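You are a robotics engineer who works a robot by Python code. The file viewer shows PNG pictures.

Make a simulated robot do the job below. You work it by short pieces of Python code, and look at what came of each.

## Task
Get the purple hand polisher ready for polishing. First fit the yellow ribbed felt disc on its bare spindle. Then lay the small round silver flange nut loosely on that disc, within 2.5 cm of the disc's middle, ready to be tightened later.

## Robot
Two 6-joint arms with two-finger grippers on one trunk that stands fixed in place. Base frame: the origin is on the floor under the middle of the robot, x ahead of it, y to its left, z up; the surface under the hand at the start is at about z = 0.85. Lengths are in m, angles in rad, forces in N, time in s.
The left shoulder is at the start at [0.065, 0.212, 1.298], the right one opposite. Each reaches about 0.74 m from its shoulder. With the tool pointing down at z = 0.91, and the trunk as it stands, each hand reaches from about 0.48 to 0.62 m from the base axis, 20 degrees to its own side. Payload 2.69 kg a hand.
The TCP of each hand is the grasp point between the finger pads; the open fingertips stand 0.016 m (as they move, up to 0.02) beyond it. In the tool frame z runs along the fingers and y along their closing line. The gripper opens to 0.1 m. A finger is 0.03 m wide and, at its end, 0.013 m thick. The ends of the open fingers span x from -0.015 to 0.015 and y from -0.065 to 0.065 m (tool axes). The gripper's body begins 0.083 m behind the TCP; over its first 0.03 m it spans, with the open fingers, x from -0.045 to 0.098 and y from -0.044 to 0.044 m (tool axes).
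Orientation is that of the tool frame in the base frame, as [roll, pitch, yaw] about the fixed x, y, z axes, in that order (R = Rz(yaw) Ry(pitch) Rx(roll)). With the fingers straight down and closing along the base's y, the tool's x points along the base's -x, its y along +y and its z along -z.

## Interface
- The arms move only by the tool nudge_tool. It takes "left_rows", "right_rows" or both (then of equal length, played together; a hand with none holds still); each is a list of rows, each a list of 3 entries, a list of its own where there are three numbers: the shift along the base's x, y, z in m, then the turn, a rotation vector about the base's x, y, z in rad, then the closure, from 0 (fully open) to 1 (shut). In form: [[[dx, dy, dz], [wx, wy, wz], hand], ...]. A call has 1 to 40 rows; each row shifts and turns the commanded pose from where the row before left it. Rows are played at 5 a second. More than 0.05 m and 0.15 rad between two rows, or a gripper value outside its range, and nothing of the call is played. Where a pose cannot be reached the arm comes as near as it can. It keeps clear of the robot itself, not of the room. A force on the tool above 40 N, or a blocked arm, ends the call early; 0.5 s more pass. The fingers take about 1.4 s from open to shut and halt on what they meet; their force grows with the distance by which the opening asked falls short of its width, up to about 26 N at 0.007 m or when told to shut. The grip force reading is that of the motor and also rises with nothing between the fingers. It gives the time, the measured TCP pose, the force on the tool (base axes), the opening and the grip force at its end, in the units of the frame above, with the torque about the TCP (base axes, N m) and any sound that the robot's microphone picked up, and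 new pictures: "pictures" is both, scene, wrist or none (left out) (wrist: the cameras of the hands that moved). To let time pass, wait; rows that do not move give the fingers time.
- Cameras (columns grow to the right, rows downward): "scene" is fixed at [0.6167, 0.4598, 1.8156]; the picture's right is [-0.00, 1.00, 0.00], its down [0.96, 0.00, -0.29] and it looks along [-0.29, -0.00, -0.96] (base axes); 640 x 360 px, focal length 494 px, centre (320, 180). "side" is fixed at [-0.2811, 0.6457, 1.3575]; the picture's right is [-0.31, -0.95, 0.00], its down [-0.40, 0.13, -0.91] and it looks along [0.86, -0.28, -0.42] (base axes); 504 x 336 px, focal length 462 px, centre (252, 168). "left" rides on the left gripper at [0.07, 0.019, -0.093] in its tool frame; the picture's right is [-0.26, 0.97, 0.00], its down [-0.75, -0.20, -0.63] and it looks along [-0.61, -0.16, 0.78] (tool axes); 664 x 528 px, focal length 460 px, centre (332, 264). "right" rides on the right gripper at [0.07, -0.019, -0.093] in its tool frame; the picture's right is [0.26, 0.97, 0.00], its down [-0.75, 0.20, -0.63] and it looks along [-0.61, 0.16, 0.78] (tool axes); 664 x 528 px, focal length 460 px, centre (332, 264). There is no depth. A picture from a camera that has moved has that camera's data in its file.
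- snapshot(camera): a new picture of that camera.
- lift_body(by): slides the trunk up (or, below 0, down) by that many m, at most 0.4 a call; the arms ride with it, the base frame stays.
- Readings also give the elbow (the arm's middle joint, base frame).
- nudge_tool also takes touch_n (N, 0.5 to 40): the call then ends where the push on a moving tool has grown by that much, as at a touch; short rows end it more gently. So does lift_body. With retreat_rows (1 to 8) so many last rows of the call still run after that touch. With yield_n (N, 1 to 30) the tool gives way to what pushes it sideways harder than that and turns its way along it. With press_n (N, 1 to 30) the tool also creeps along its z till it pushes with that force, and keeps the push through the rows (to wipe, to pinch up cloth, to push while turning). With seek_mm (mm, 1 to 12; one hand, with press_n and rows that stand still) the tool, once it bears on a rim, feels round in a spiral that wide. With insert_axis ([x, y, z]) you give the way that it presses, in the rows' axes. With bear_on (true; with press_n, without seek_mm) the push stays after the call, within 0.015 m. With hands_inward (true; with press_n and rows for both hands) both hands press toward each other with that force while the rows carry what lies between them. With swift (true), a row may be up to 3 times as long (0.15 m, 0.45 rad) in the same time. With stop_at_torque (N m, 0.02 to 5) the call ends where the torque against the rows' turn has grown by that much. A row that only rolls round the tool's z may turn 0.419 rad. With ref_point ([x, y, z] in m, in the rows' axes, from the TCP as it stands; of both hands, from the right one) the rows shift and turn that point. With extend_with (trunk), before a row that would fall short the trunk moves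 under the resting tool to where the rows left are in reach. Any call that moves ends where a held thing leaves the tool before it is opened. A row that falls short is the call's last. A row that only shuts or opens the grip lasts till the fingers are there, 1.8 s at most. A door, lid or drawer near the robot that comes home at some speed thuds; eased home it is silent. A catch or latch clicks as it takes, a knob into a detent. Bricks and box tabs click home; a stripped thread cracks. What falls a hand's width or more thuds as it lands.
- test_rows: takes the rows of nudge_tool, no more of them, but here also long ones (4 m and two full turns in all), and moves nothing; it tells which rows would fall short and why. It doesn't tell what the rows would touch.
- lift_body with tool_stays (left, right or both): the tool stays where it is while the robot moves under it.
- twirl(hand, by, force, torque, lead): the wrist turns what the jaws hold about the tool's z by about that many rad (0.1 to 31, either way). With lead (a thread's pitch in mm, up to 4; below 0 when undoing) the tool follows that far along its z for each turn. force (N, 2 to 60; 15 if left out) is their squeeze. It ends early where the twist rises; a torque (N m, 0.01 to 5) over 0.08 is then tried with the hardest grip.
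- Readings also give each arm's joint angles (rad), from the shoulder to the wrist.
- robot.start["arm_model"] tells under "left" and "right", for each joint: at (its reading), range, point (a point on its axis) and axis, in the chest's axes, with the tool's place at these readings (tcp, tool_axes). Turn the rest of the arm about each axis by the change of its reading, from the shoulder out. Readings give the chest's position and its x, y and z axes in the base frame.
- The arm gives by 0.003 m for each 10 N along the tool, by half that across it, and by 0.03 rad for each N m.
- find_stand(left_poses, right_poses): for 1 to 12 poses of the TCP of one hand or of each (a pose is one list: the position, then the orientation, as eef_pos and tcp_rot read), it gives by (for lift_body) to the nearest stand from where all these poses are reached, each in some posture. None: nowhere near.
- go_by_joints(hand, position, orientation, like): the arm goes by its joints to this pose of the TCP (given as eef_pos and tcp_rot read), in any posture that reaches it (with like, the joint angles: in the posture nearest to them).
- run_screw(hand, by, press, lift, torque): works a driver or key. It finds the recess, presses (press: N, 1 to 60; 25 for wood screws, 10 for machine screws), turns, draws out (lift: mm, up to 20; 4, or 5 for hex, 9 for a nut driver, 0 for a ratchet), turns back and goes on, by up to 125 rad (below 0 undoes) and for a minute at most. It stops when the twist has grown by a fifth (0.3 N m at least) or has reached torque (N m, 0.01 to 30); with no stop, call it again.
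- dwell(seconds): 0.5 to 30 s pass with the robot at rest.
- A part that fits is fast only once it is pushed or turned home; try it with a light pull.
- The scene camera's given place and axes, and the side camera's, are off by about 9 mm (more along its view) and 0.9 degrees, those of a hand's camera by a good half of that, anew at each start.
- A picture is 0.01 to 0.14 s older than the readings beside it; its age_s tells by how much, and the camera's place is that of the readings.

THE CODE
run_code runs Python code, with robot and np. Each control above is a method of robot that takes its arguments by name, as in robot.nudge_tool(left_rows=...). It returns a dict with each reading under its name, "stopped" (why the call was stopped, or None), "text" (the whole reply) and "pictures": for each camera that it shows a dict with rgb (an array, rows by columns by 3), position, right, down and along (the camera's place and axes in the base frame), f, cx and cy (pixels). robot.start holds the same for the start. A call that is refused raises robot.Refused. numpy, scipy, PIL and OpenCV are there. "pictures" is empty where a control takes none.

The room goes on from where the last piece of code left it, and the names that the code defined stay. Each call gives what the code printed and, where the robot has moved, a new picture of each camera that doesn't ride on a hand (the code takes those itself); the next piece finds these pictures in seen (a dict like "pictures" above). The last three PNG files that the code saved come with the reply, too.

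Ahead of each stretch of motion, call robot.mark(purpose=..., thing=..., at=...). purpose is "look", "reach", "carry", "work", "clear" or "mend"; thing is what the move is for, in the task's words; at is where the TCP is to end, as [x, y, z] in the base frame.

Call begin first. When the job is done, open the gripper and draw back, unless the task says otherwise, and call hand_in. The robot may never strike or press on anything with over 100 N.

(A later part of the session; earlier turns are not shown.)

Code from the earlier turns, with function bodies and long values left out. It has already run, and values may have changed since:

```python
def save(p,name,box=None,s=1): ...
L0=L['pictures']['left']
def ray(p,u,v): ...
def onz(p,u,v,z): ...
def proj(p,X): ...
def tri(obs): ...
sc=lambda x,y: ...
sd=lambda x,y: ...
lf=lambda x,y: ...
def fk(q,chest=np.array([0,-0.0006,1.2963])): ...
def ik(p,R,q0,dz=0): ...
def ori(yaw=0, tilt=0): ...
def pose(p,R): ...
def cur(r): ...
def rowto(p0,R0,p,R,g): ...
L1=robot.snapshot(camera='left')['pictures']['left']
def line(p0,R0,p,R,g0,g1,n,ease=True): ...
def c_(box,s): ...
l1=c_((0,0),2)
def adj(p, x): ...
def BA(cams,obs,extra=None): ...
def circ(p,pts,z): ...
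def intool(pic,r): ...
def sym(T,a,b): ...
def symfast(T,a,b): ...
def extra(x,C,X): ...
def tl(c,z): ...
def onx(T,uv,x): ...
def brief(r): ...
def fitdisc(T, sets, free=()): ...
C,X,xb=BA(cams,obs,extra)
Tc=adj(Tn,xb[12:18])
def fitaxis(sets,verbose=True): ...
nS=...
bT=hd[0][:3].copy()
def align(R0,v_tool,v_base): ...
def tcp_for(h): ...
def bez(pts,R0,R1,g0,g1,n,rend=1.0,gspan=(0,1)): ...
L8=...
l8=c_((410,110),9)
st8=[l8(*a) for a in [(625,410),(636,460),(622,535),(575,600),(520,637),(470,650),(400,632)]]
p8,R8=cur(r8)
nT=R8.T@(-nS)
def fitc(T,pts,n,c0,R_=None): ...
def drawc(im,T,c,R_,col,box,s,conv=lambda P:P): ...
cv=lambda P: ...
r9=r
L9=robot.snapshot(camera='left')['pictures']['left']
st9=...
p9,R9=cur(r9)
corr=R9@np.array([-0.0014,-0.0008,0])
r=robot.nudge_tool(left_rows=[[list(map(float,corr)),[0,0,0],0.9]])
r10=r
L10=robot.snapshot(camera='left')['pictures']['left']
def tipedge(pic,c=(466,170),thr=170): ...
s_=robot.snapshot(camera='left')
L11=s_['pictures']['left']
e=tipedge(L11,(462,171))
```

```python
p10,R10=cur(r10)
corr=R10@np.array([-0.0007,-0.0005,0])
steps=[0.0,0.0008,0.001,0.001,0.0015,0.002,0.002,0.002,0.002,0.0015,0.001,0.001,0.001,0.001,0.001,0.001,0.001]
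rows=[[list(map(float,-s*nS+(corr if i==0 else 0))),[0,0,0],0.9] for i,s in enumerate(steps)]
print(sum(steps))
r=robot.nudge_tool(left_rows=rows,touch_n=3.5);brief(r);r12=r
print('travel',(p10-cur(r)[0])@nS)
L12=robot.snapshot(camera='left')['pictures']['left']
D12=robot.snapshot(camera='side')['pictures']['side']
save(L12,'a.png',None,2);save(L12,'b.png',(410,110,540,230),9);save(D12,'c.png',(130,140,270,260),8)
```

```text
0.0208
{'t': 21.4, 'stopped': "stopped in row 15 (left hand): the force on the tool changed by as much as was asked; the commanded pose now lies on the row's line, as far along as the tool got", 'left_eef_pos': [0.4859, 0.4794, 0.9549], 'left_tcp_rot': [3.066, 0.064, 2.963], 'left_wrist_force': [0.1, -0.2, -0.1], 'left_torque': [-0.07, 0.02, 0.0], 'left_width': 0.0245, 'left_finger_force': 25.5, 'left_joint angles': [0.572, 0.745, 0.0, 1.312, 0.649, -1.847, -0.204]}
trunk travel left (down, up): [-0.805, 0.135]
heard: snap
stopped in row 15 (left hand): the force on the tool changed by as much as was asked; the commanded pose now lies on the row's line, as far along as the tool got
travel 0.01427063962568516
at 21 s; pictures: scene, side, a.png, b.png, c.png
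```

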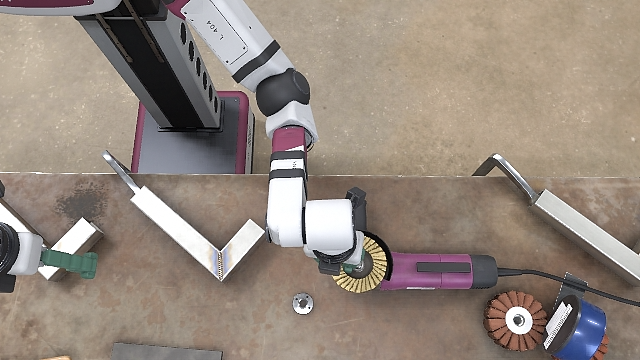

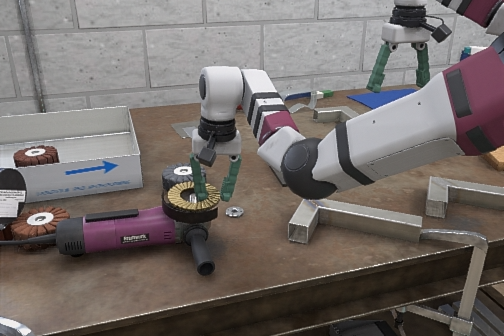

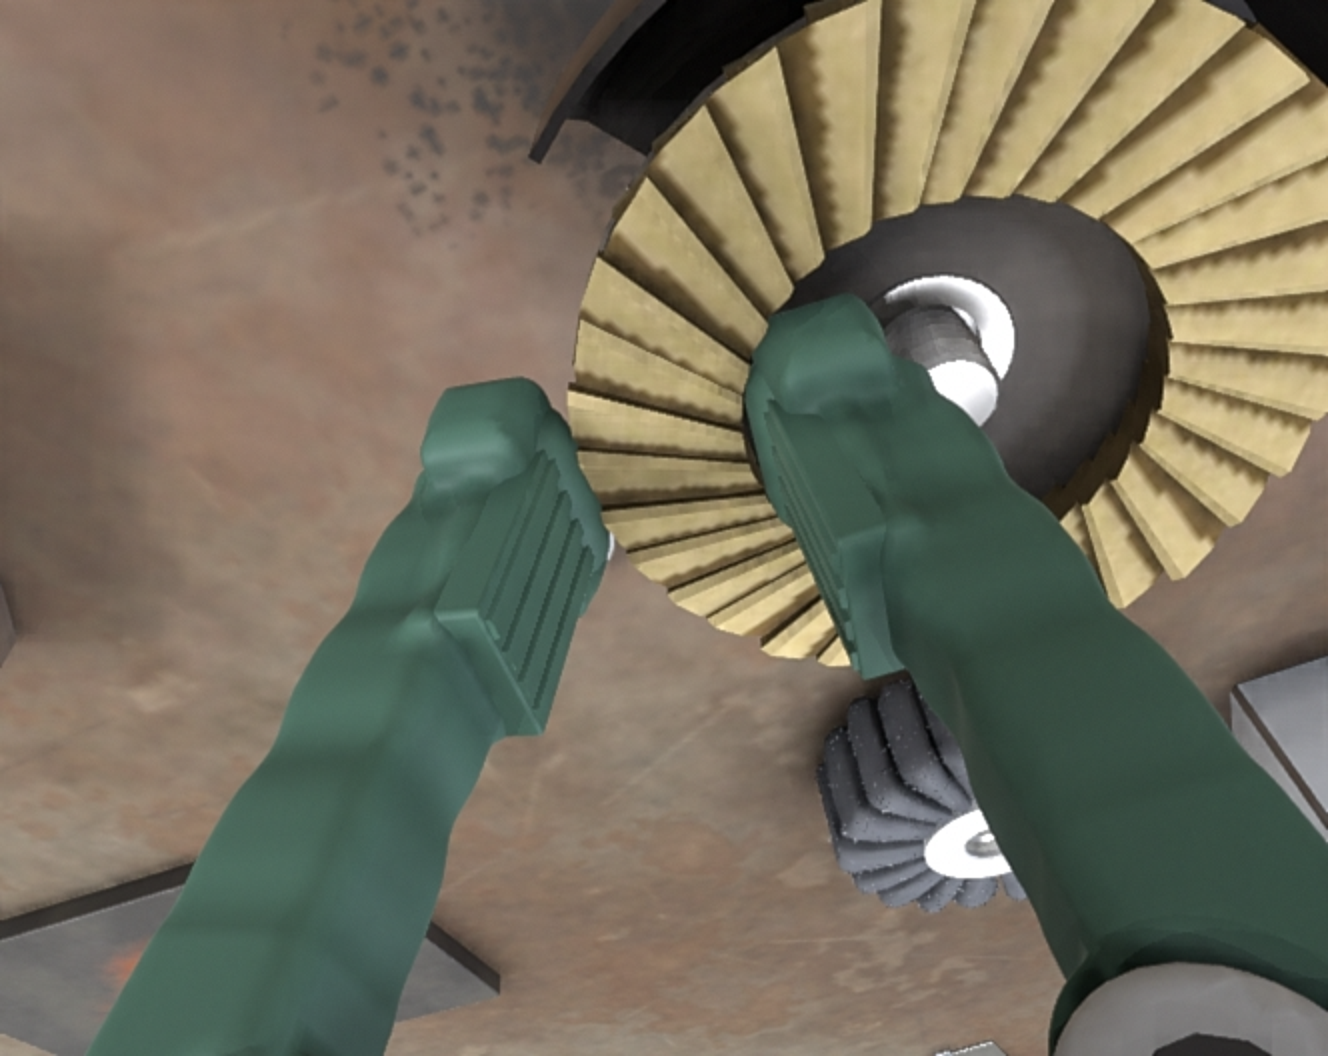

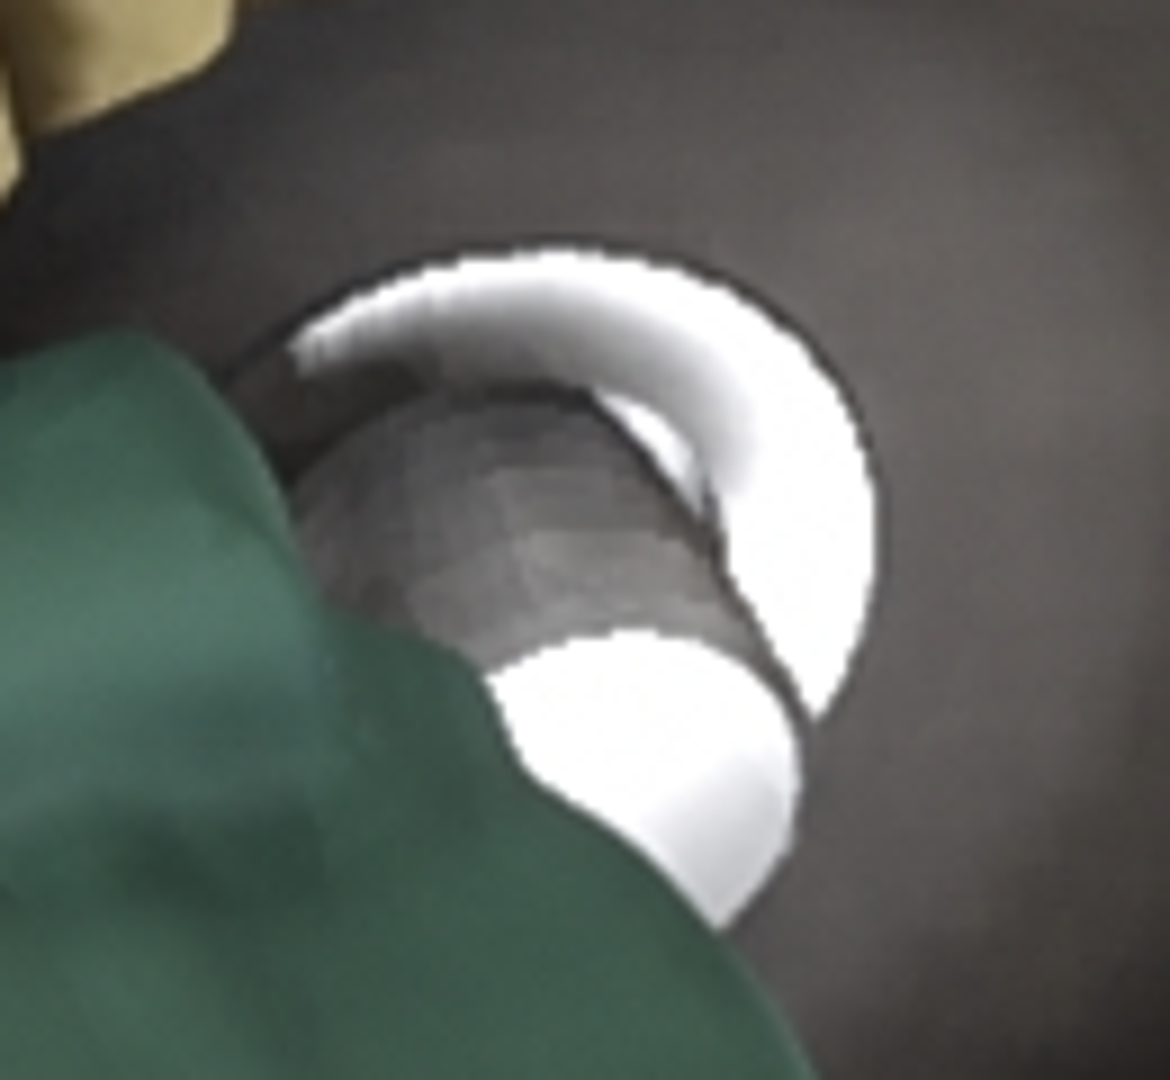

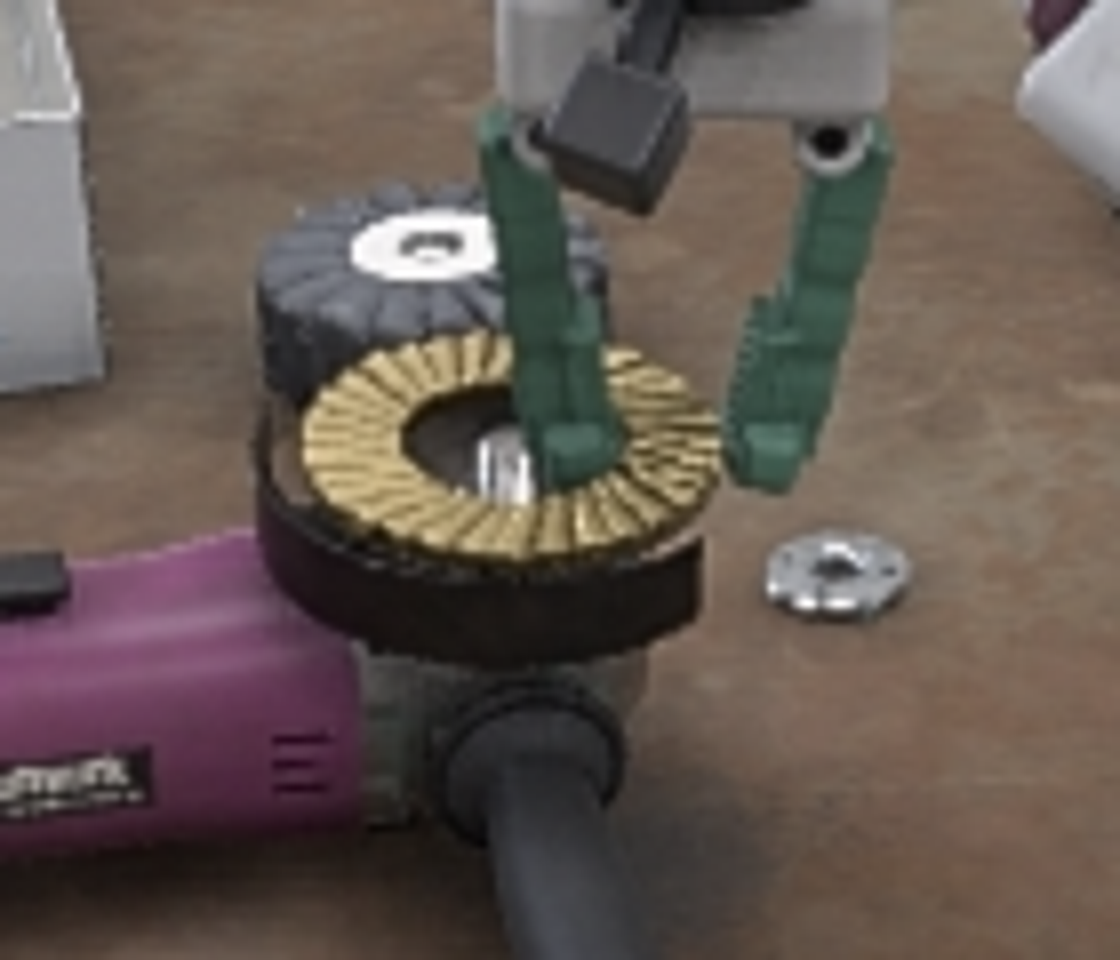

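```python
st12=[l8(*a) for a in [(488,680),(550,645),(630,629),(700,641),(760,680),(795,735),(801,790),(785,855),(750,900),(720,928)]]
for h in(-0.009,-0.010,-0.011,-0.012,-0.013,-0.014,-0.015):
    print(h,fitc(Tc,st12,nT,bT+h*nT))
for z in (0.011,0.013,0.015,0.017):
    o,d=ray(Tc,*l1(535,159));print(z,np.round(o+d*(z-o[2])/d[2],4))
```

```text
-0.009 (array([-0.0024,  0.001 , -0.    ]), np.float64(0.0062), np.float64(0.058))
-0.01 (array([-0.0018,  0.0008,  0.    ]), np.float64(0.0062), np.float64(0.058))
-0.011 (array([-0.0011,  0.0006,  0.    ]), np.float64(0.0061), np.float64(0.057))
-0.012 (array([-0.0005,  0.0004,  0.    ]), np.float64(0.0061), np.float64(0.057))
-0.013 (array([0.0002, 0.0002, 0.    ]), np.float64(0.006), np.float64(0.056))
-0.014 (array([ 0.0009, -0.    ,  0.    ]), np.float64(0.006), np.float64(0.056))
-0.015 (array([ 0.0015, -0.0002,  0.    ]), np.float64(0.0059), np.float64(0.055))
0.011 [ 0.0426 -0.0048  0.011 ]
0.013 [ 0.0421 -0.0052  0.013 ]
0.015 [ 0.0416 -0.0056  0.015 ]
0.017 [ 0.041 -0.006  0.017]
at 21 s; pictures: none, as the robot has not moved
```

```python
p12,R12=cur(r12)
robot.mark(purpose='work',thing='yellow ribbed felt disc: press home on the spindle and check',at=list(map(float,p12-0.001*nS)))
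r=robot.nudge_tool(left_rows=[[list(map(float,-0.001*nS)),[0,0,0],0.9]]*4+[[[0,0,0],[0,0,0],0.9]]*2,touch_n=8);brief(r);r13=r
print('travel',(p12-cur(r)[0])@nS)
L13=robot.snapshot(camera='left')['pictures']['left']
save(L13,'a.png',None,2);save(L13,'b.png',(410,110,540,230),9)
```

```text
{'t': 22.7, 'stopped': None, 'left_eef_pos': [0.4859, 0.4791, 0.9547], 'left_tcp_rot': [3.062, 0.066, 2.962], 'left_wrist_force': [-0.7, 2.1, 7.3], 'left_torque': [-0.11, 0.12, 0.04], 'left_width': 0.0245, 'left_finger_force': 26.0, 'left_joint angles': [0.574, 0.742, 0.0, 1.304, 0.642, -1.843, -0.208]}
trunk travel left (down, up): [-0.805, 0.135]
travel 0.000185401954397159
at 23 s; pictures: scene, side, a.png, b.png
```

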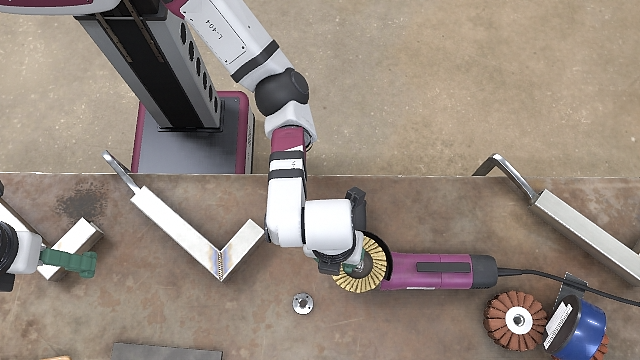

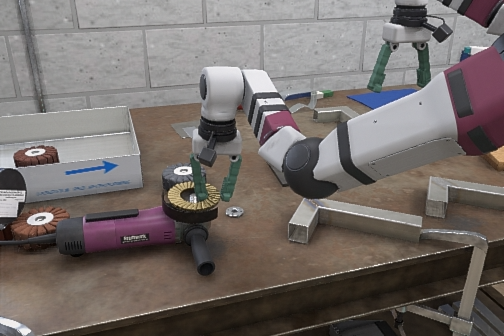

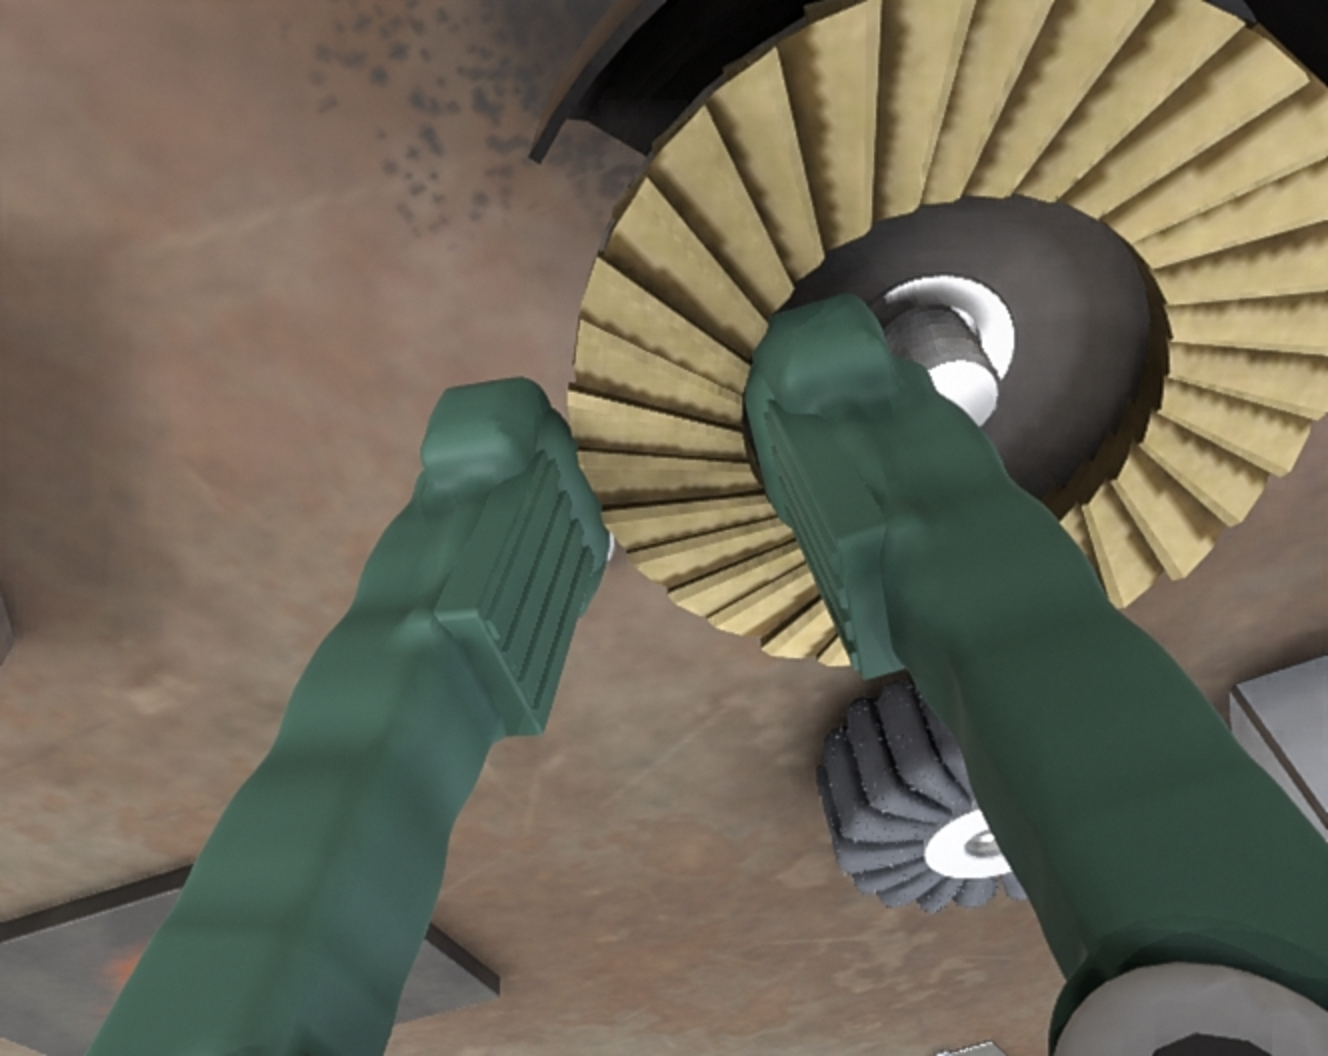

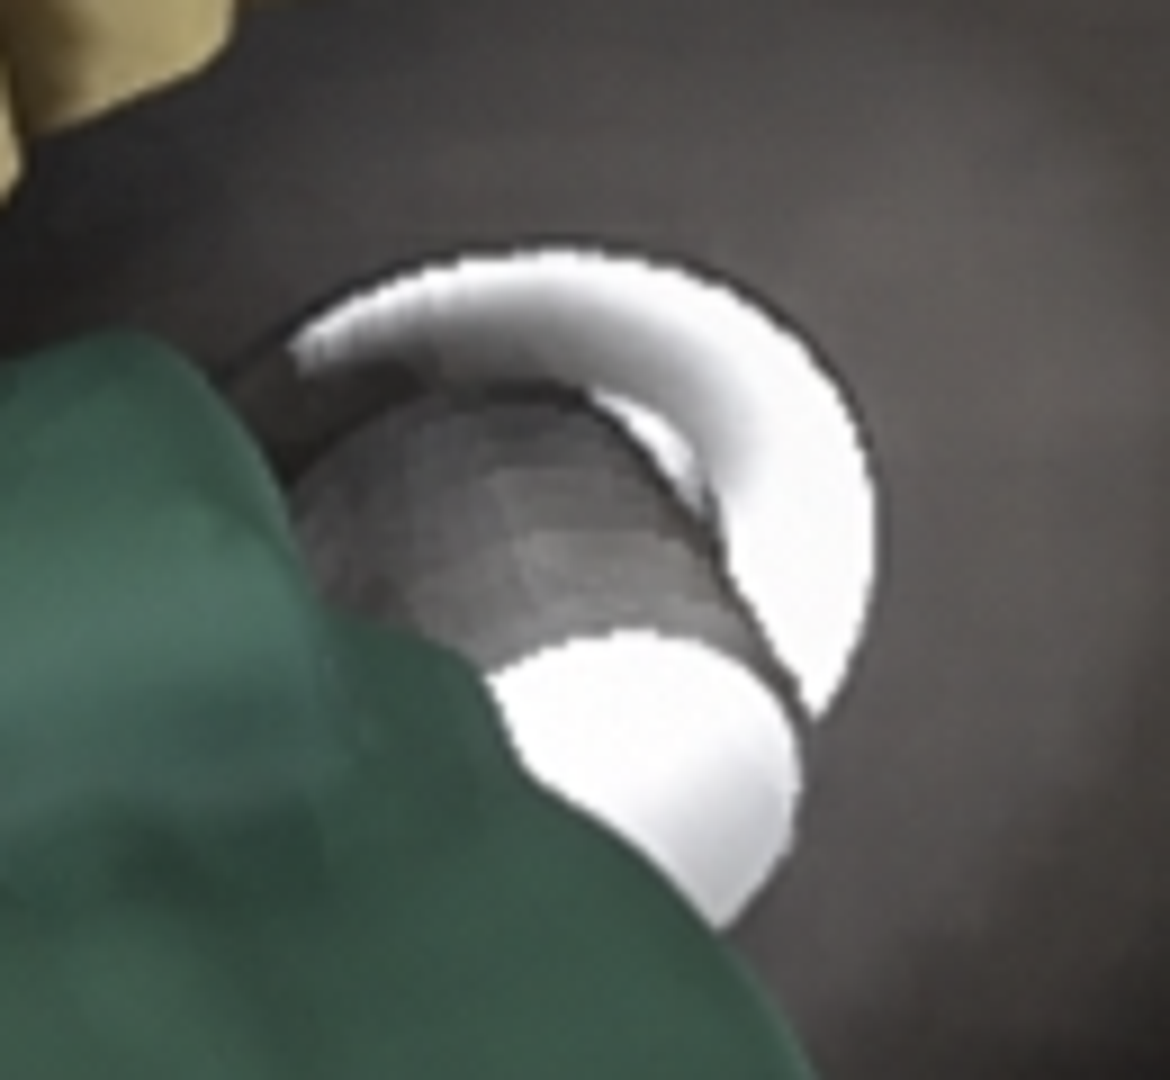

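```python
r=robot.nudge_tool(left_rows=[[list(map(float,s*nS)),[0,0,0],0.9] for s in (0.002,0.002,0.001,0.001,0,0,0)]);brief(r);r14=r
print('travel',(p12-cur(r)[0])@nS)
L14=robot.snapshot(camera='left')['pictures']['left']
save(L14,'b.png',(410,110,540,230),9)
```

```text
{'t': 24.6, 'stopped': None, 'left_eef_pos': [0.4867, 0.4796, 0.9565], 'left_tcp_rot': [3.064, 0.066, 2.962], 'left_wrist_force': [-1.1, 0.3, 0.2], 'left_torque': [-0.03, 0.02, 0.04], 'left_width': 0.0245, 'left_finger_force': 25.9, 'left_joint angles': [0.576, 0.745, 0.0, 1.316, 0.648, -1.852, -0.201]}
trunk travel left (down, up): [-0.805, 0.135]
heard: pop
travel -0.0015177072196529463
at 25 s; pictures: scene, side, b.png
```

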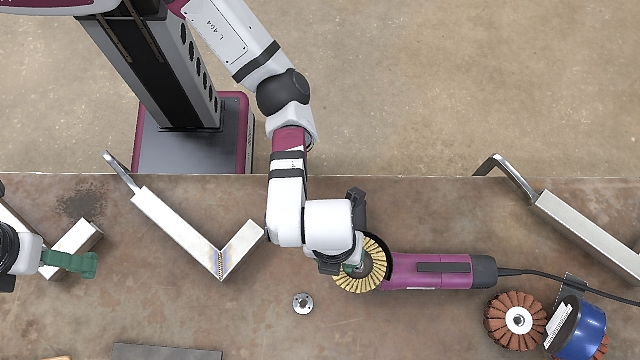

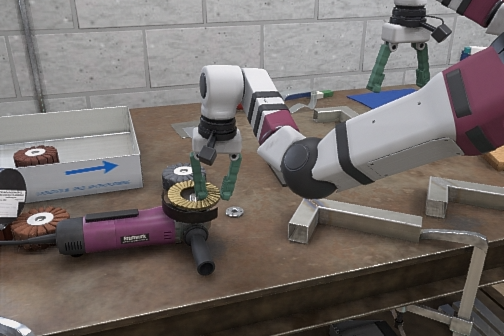

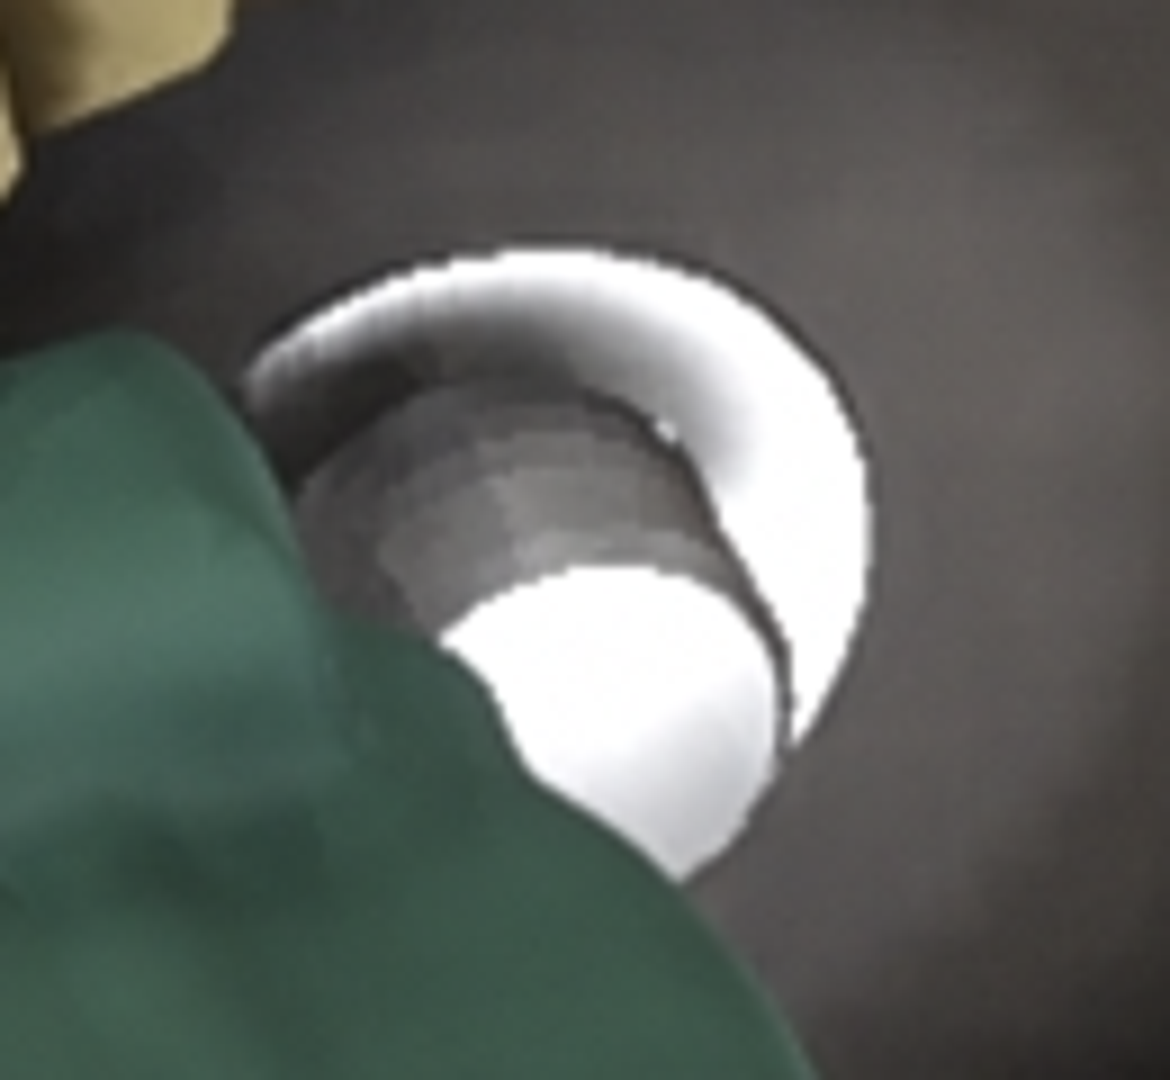

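```python
robot.mark(purpose='work',thing='yellow ribbed felt disc: press home on the spindle',at=list(map(float,p12)))
r=robot.nudge_tool(left_rows=[[list(map(float,-0.001*nS)),[0,0,0],0.9]]*6+[[[0,0,0],[0,0,0],0.9]]*2,touch_n=6);brief(r);r15=r
print('travel',(p12-cur(r)[0])@nS)
L15=robot.snapshot(camera='left')['pictures']['left']
save(L15,'a.png',None,2);save(L15,'b.png',(410,110,540,230),9)
D15=robot.snapshot(camera='side')['pictures']['side'];save(D15,'c.png',(160,160,240,220),16)
```

```text
{'t': 26.4, 'stopped': "stopped in row 7 (left hand): the force on the tool changed by as much as was asked; the commanded pose now lies on the row's line, as far along as the tool got", 'left_eef_pos': [0.4861, 0.4796, 0.9544], 'left_tcp_rot': [3.068, 0.063, 2.966], 'left_wrist_force': [-2.6, -1.5, -0.1], 'left_torque': [-0.06, 0.12, 0.03], 'left_width': 0.0245, 'left_finger_force': 25.8, 'left_joint angles': [0.579, 0.742, 0.0, 1.302, 0.642, -1.848, -0.208]}
trunk travel left (down, up): [-0.805, 0.135]
heard: snap
stopped in row 7 (left hand): the force on the tool changed by as much as was asked; the commanded pose now lies on the row's line, as far along as the tool got
travel 0.0005234133084108947
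at 26 s; pictures: scene, side, a.png, b.png, c.png
```

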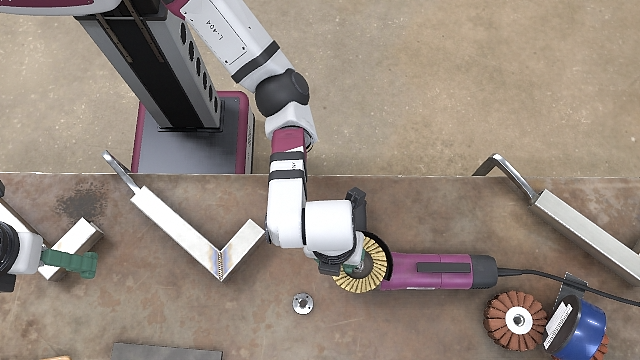

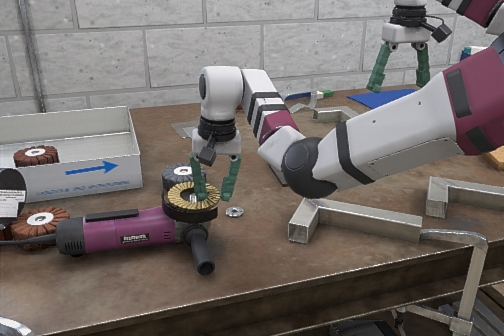

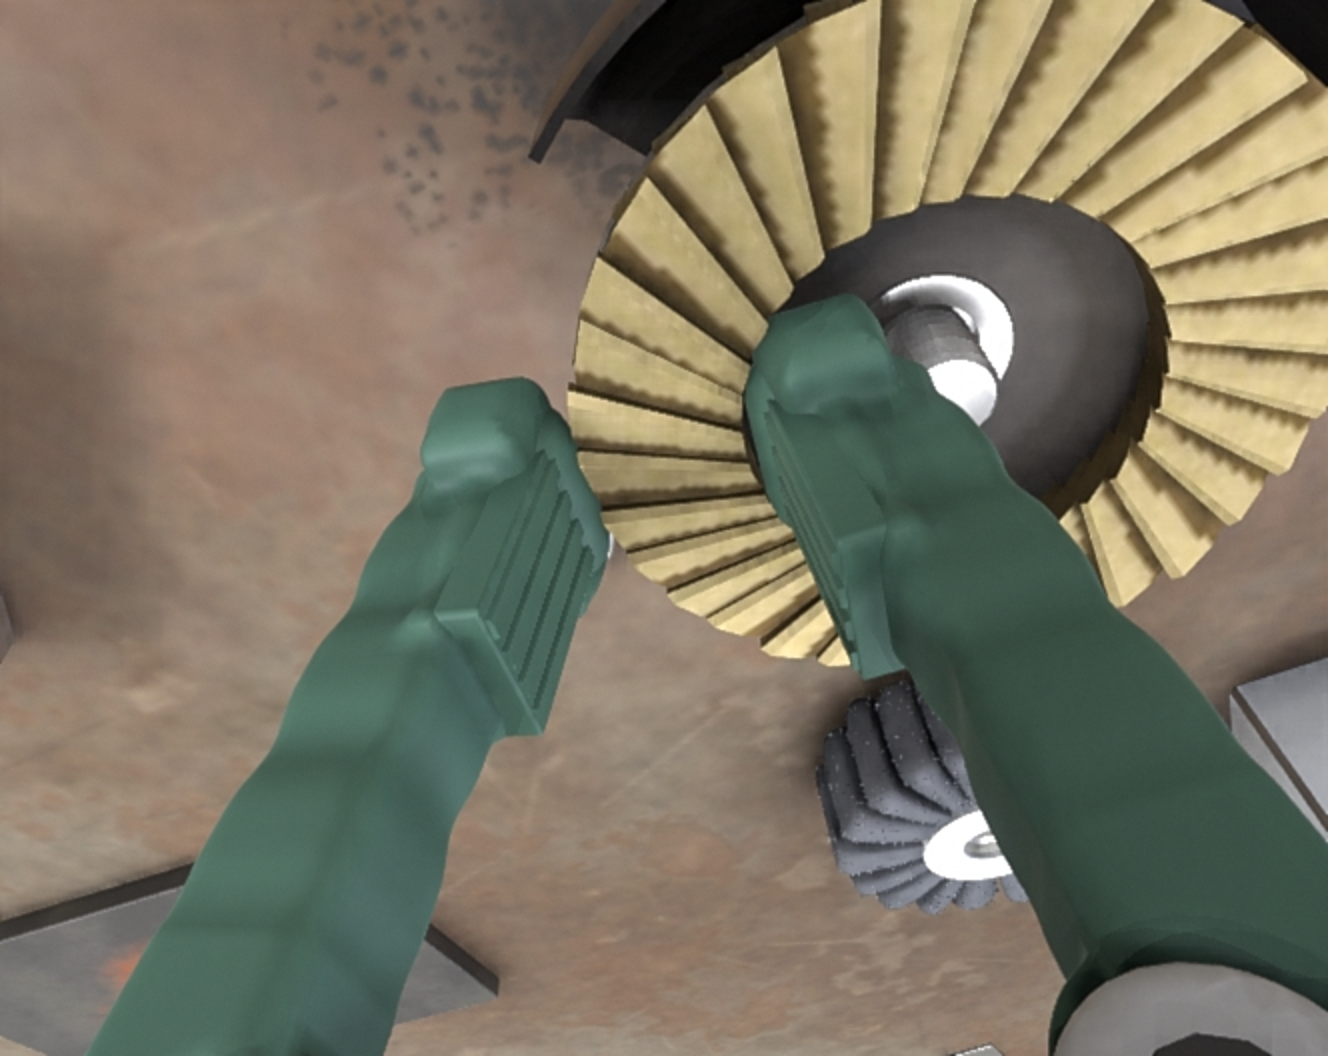

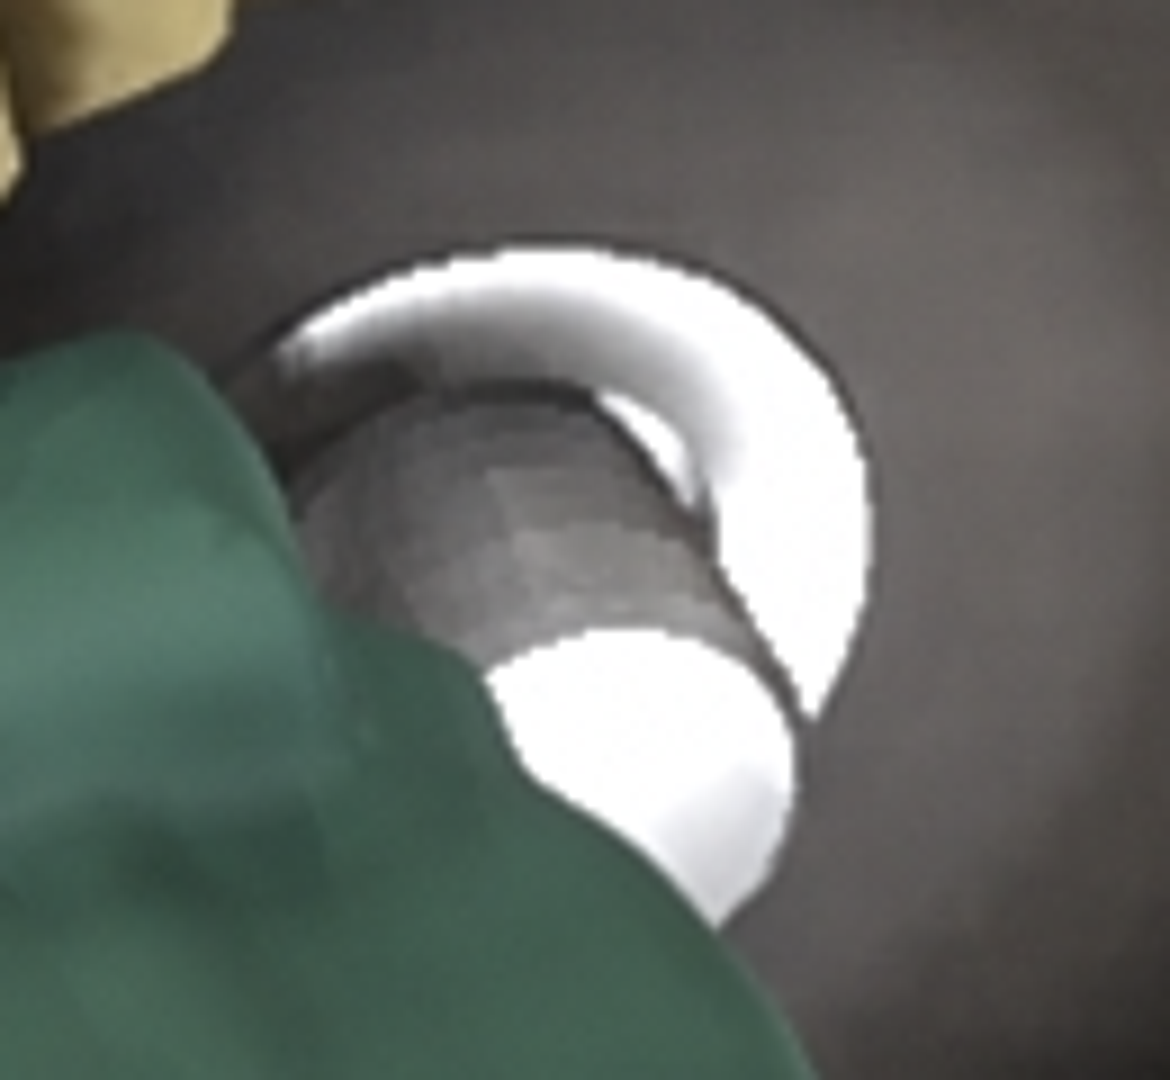

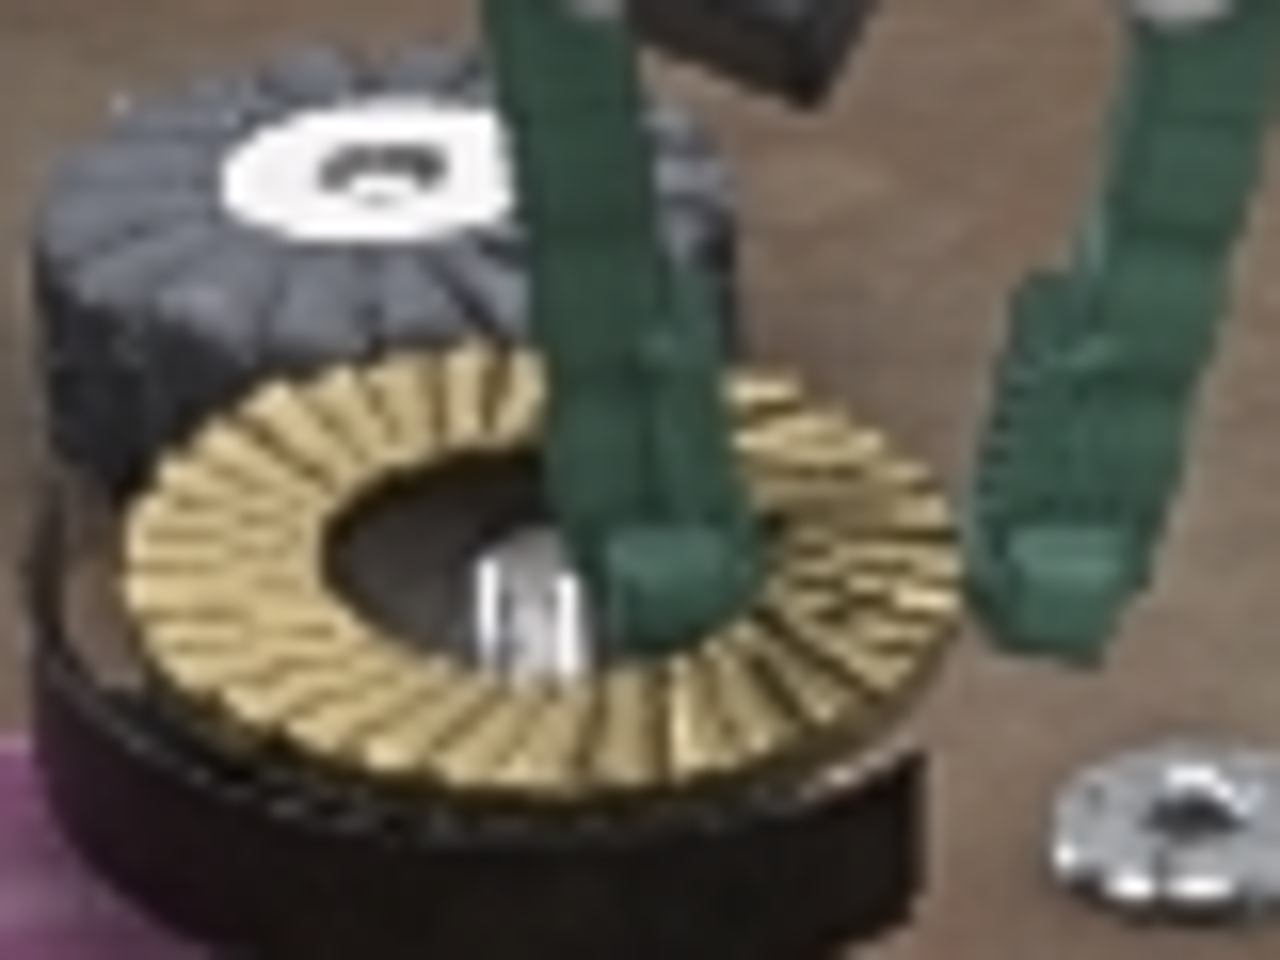

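```python
p15,R15=cur(r15)
robot.mark(purpose='clear',thing='yellow ribbed felt disc',at=list(map(float,p15+0.025*nS)))
r=robot.nudge_tool(left_rows=[[[0,0,0],[0,0,0],0.77],[list(map(float,R15@[0.0003,-0.0008,0])),[0,0,0],0.71],[[0,0,0],[0,0,0],0.71],[[0,0,0],[0,0,0],0.71],[[0,0,0],[0,0,0],0.71]]);brief(r);r16=r
L16=robot.snapshot(camera='left')['pictures']['left']
save(L16,'a.png',None,2)
D16=robot.snapshot(camera='side')['pictures']['side'];save(D16,'c.png',(160,160,240,220),16)
```

```text
{'t': 27.9, 'stopped': None, 'left_eef_pos': [0.4866, 0.4789, 0.9528], 'left_tcp_rot': [3.068, 0.071, 2.965], 'left_wrist_force': [-0.3, 0.5, 0.3], 'left_torque': [-0.02, -0.01, 0.03], 'left_width': 0.029, 'left_finger_force': 0.0, 'left_joint angles': [0.569, 0.745, 0.0, 1.318, 0.649, -1.843, -0.199]}
trunk travel left (down, up): [-0.805, 0.135]
at 28 s; pictures: scene, side, a.png, c.png
```

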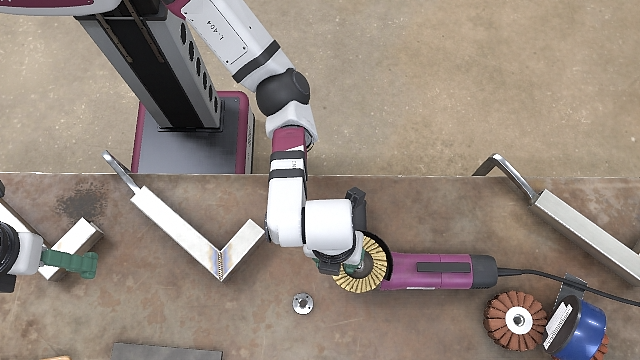

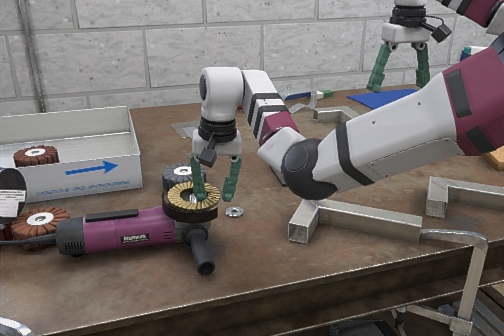

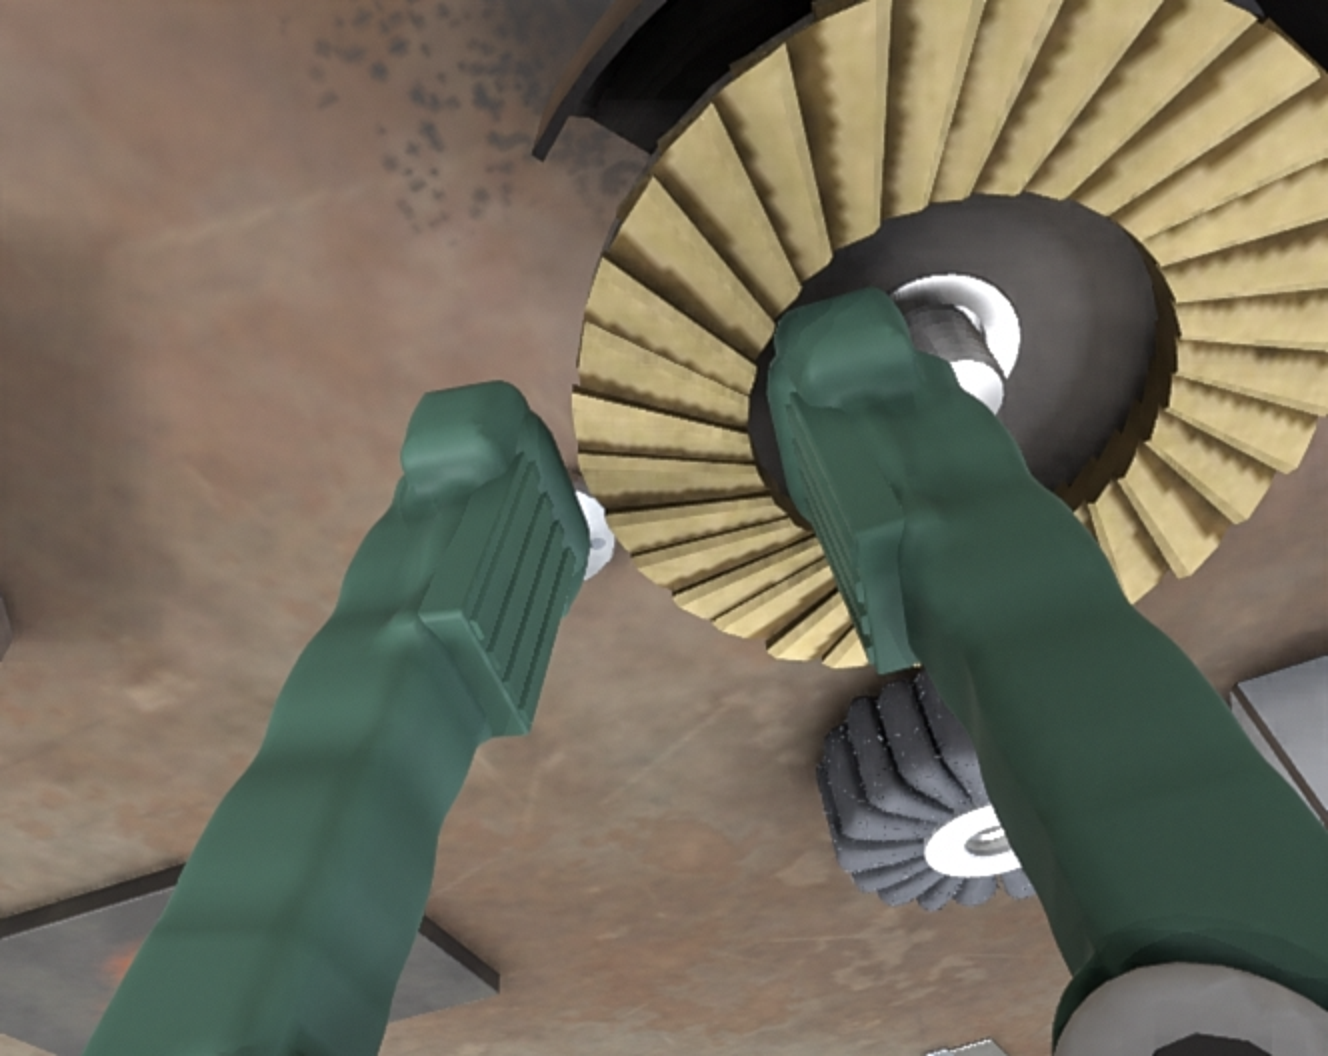

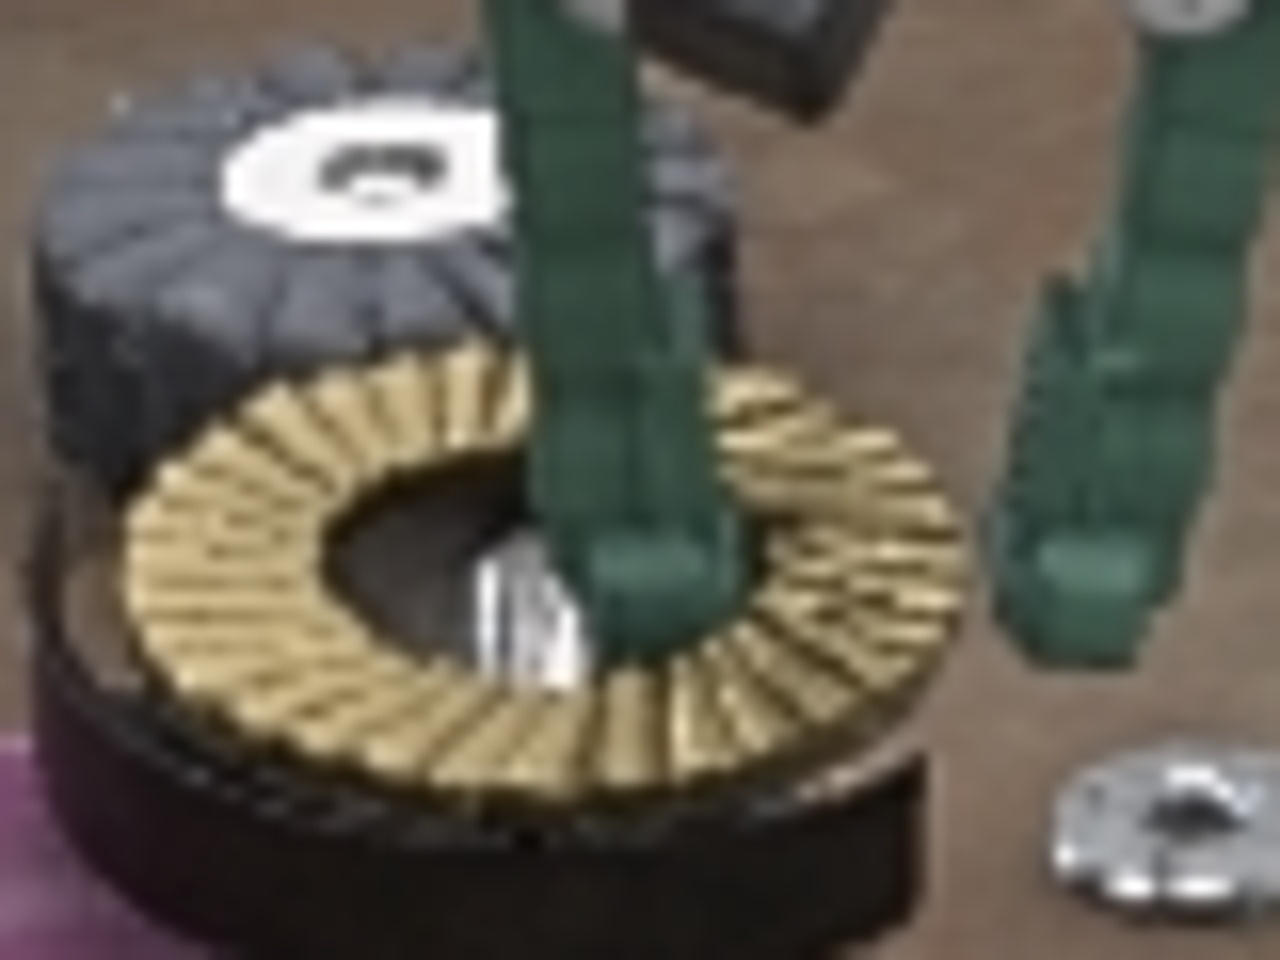

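```python
p16,R16=cur(r16);qn=np.array(r16['left_joint angles'])
nutP=X['nut'].copy()
for tilt in (0,3,5):
    Rn=ori(15,tilt)
    for zh in (0.975,0.96):
        pn=nutP-Rn@[0,0,0.016];pn[2]=zh
        q,e=ik(pn,Rn,qn,-0.0495)
        print(tilt,zh,np.round(pn,4),np.round(q,2),round(e,4),robot.test_rows(left_rows=[rowto(p16,R16,pn,Rn,0.71)])['text'])
nut1=[l1(*a) for a in [(800,760),(812,737),(850,724),(888,735),(901,757),(885,780),(848,790),(815,780)]]
print(circ(C['L1'],nut1,0.855))
save(L1,'a.png',(390,345,460,405),16)
save(L0,'b.png',(380,260,440,312),16)
```

```text
0 0.975 [0.558  0.4179 0.975 ] [ 1.    0.56  0.    0.72  0.44 -1.78  0.12] 0.0 every row is in reach
0 0.96 [0.558  0.4179 0.96  ] [ 1.    0.55  0.    0.66  0.43 -1.73  0.11] 0.0 every row is in reach
3 0.975 [0.5572 0.4177 0.975 ] [ 0.91  0.57  0.    0.89  0.47 -1.81  0.17] 0.0 every row is in reach
3 0.96 [0.5572 0.4177 0.96  ] [ 0.9   0.55  0.    0.86  0.46 -1.76  0.16] 0.0 every row is in reach
5 0.975 [0.5566 0.4176 0.975 ] [ 0.87  0.57  0.    0.99  0.48 -1.81  0.2 ] 0.0 every row is in reach
5 0.96 [0.5566 0.4176 0.96  ] [ 0.86  0.56  0.    0.95  0.47 -1.77  0.19] 0.0 every row is in reach
(array([0.5563, 0.418 ]), np.float64(0.0204), np.float64(0.0009))
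at 28 s; pictures: scene, side, a.png, b.png
```

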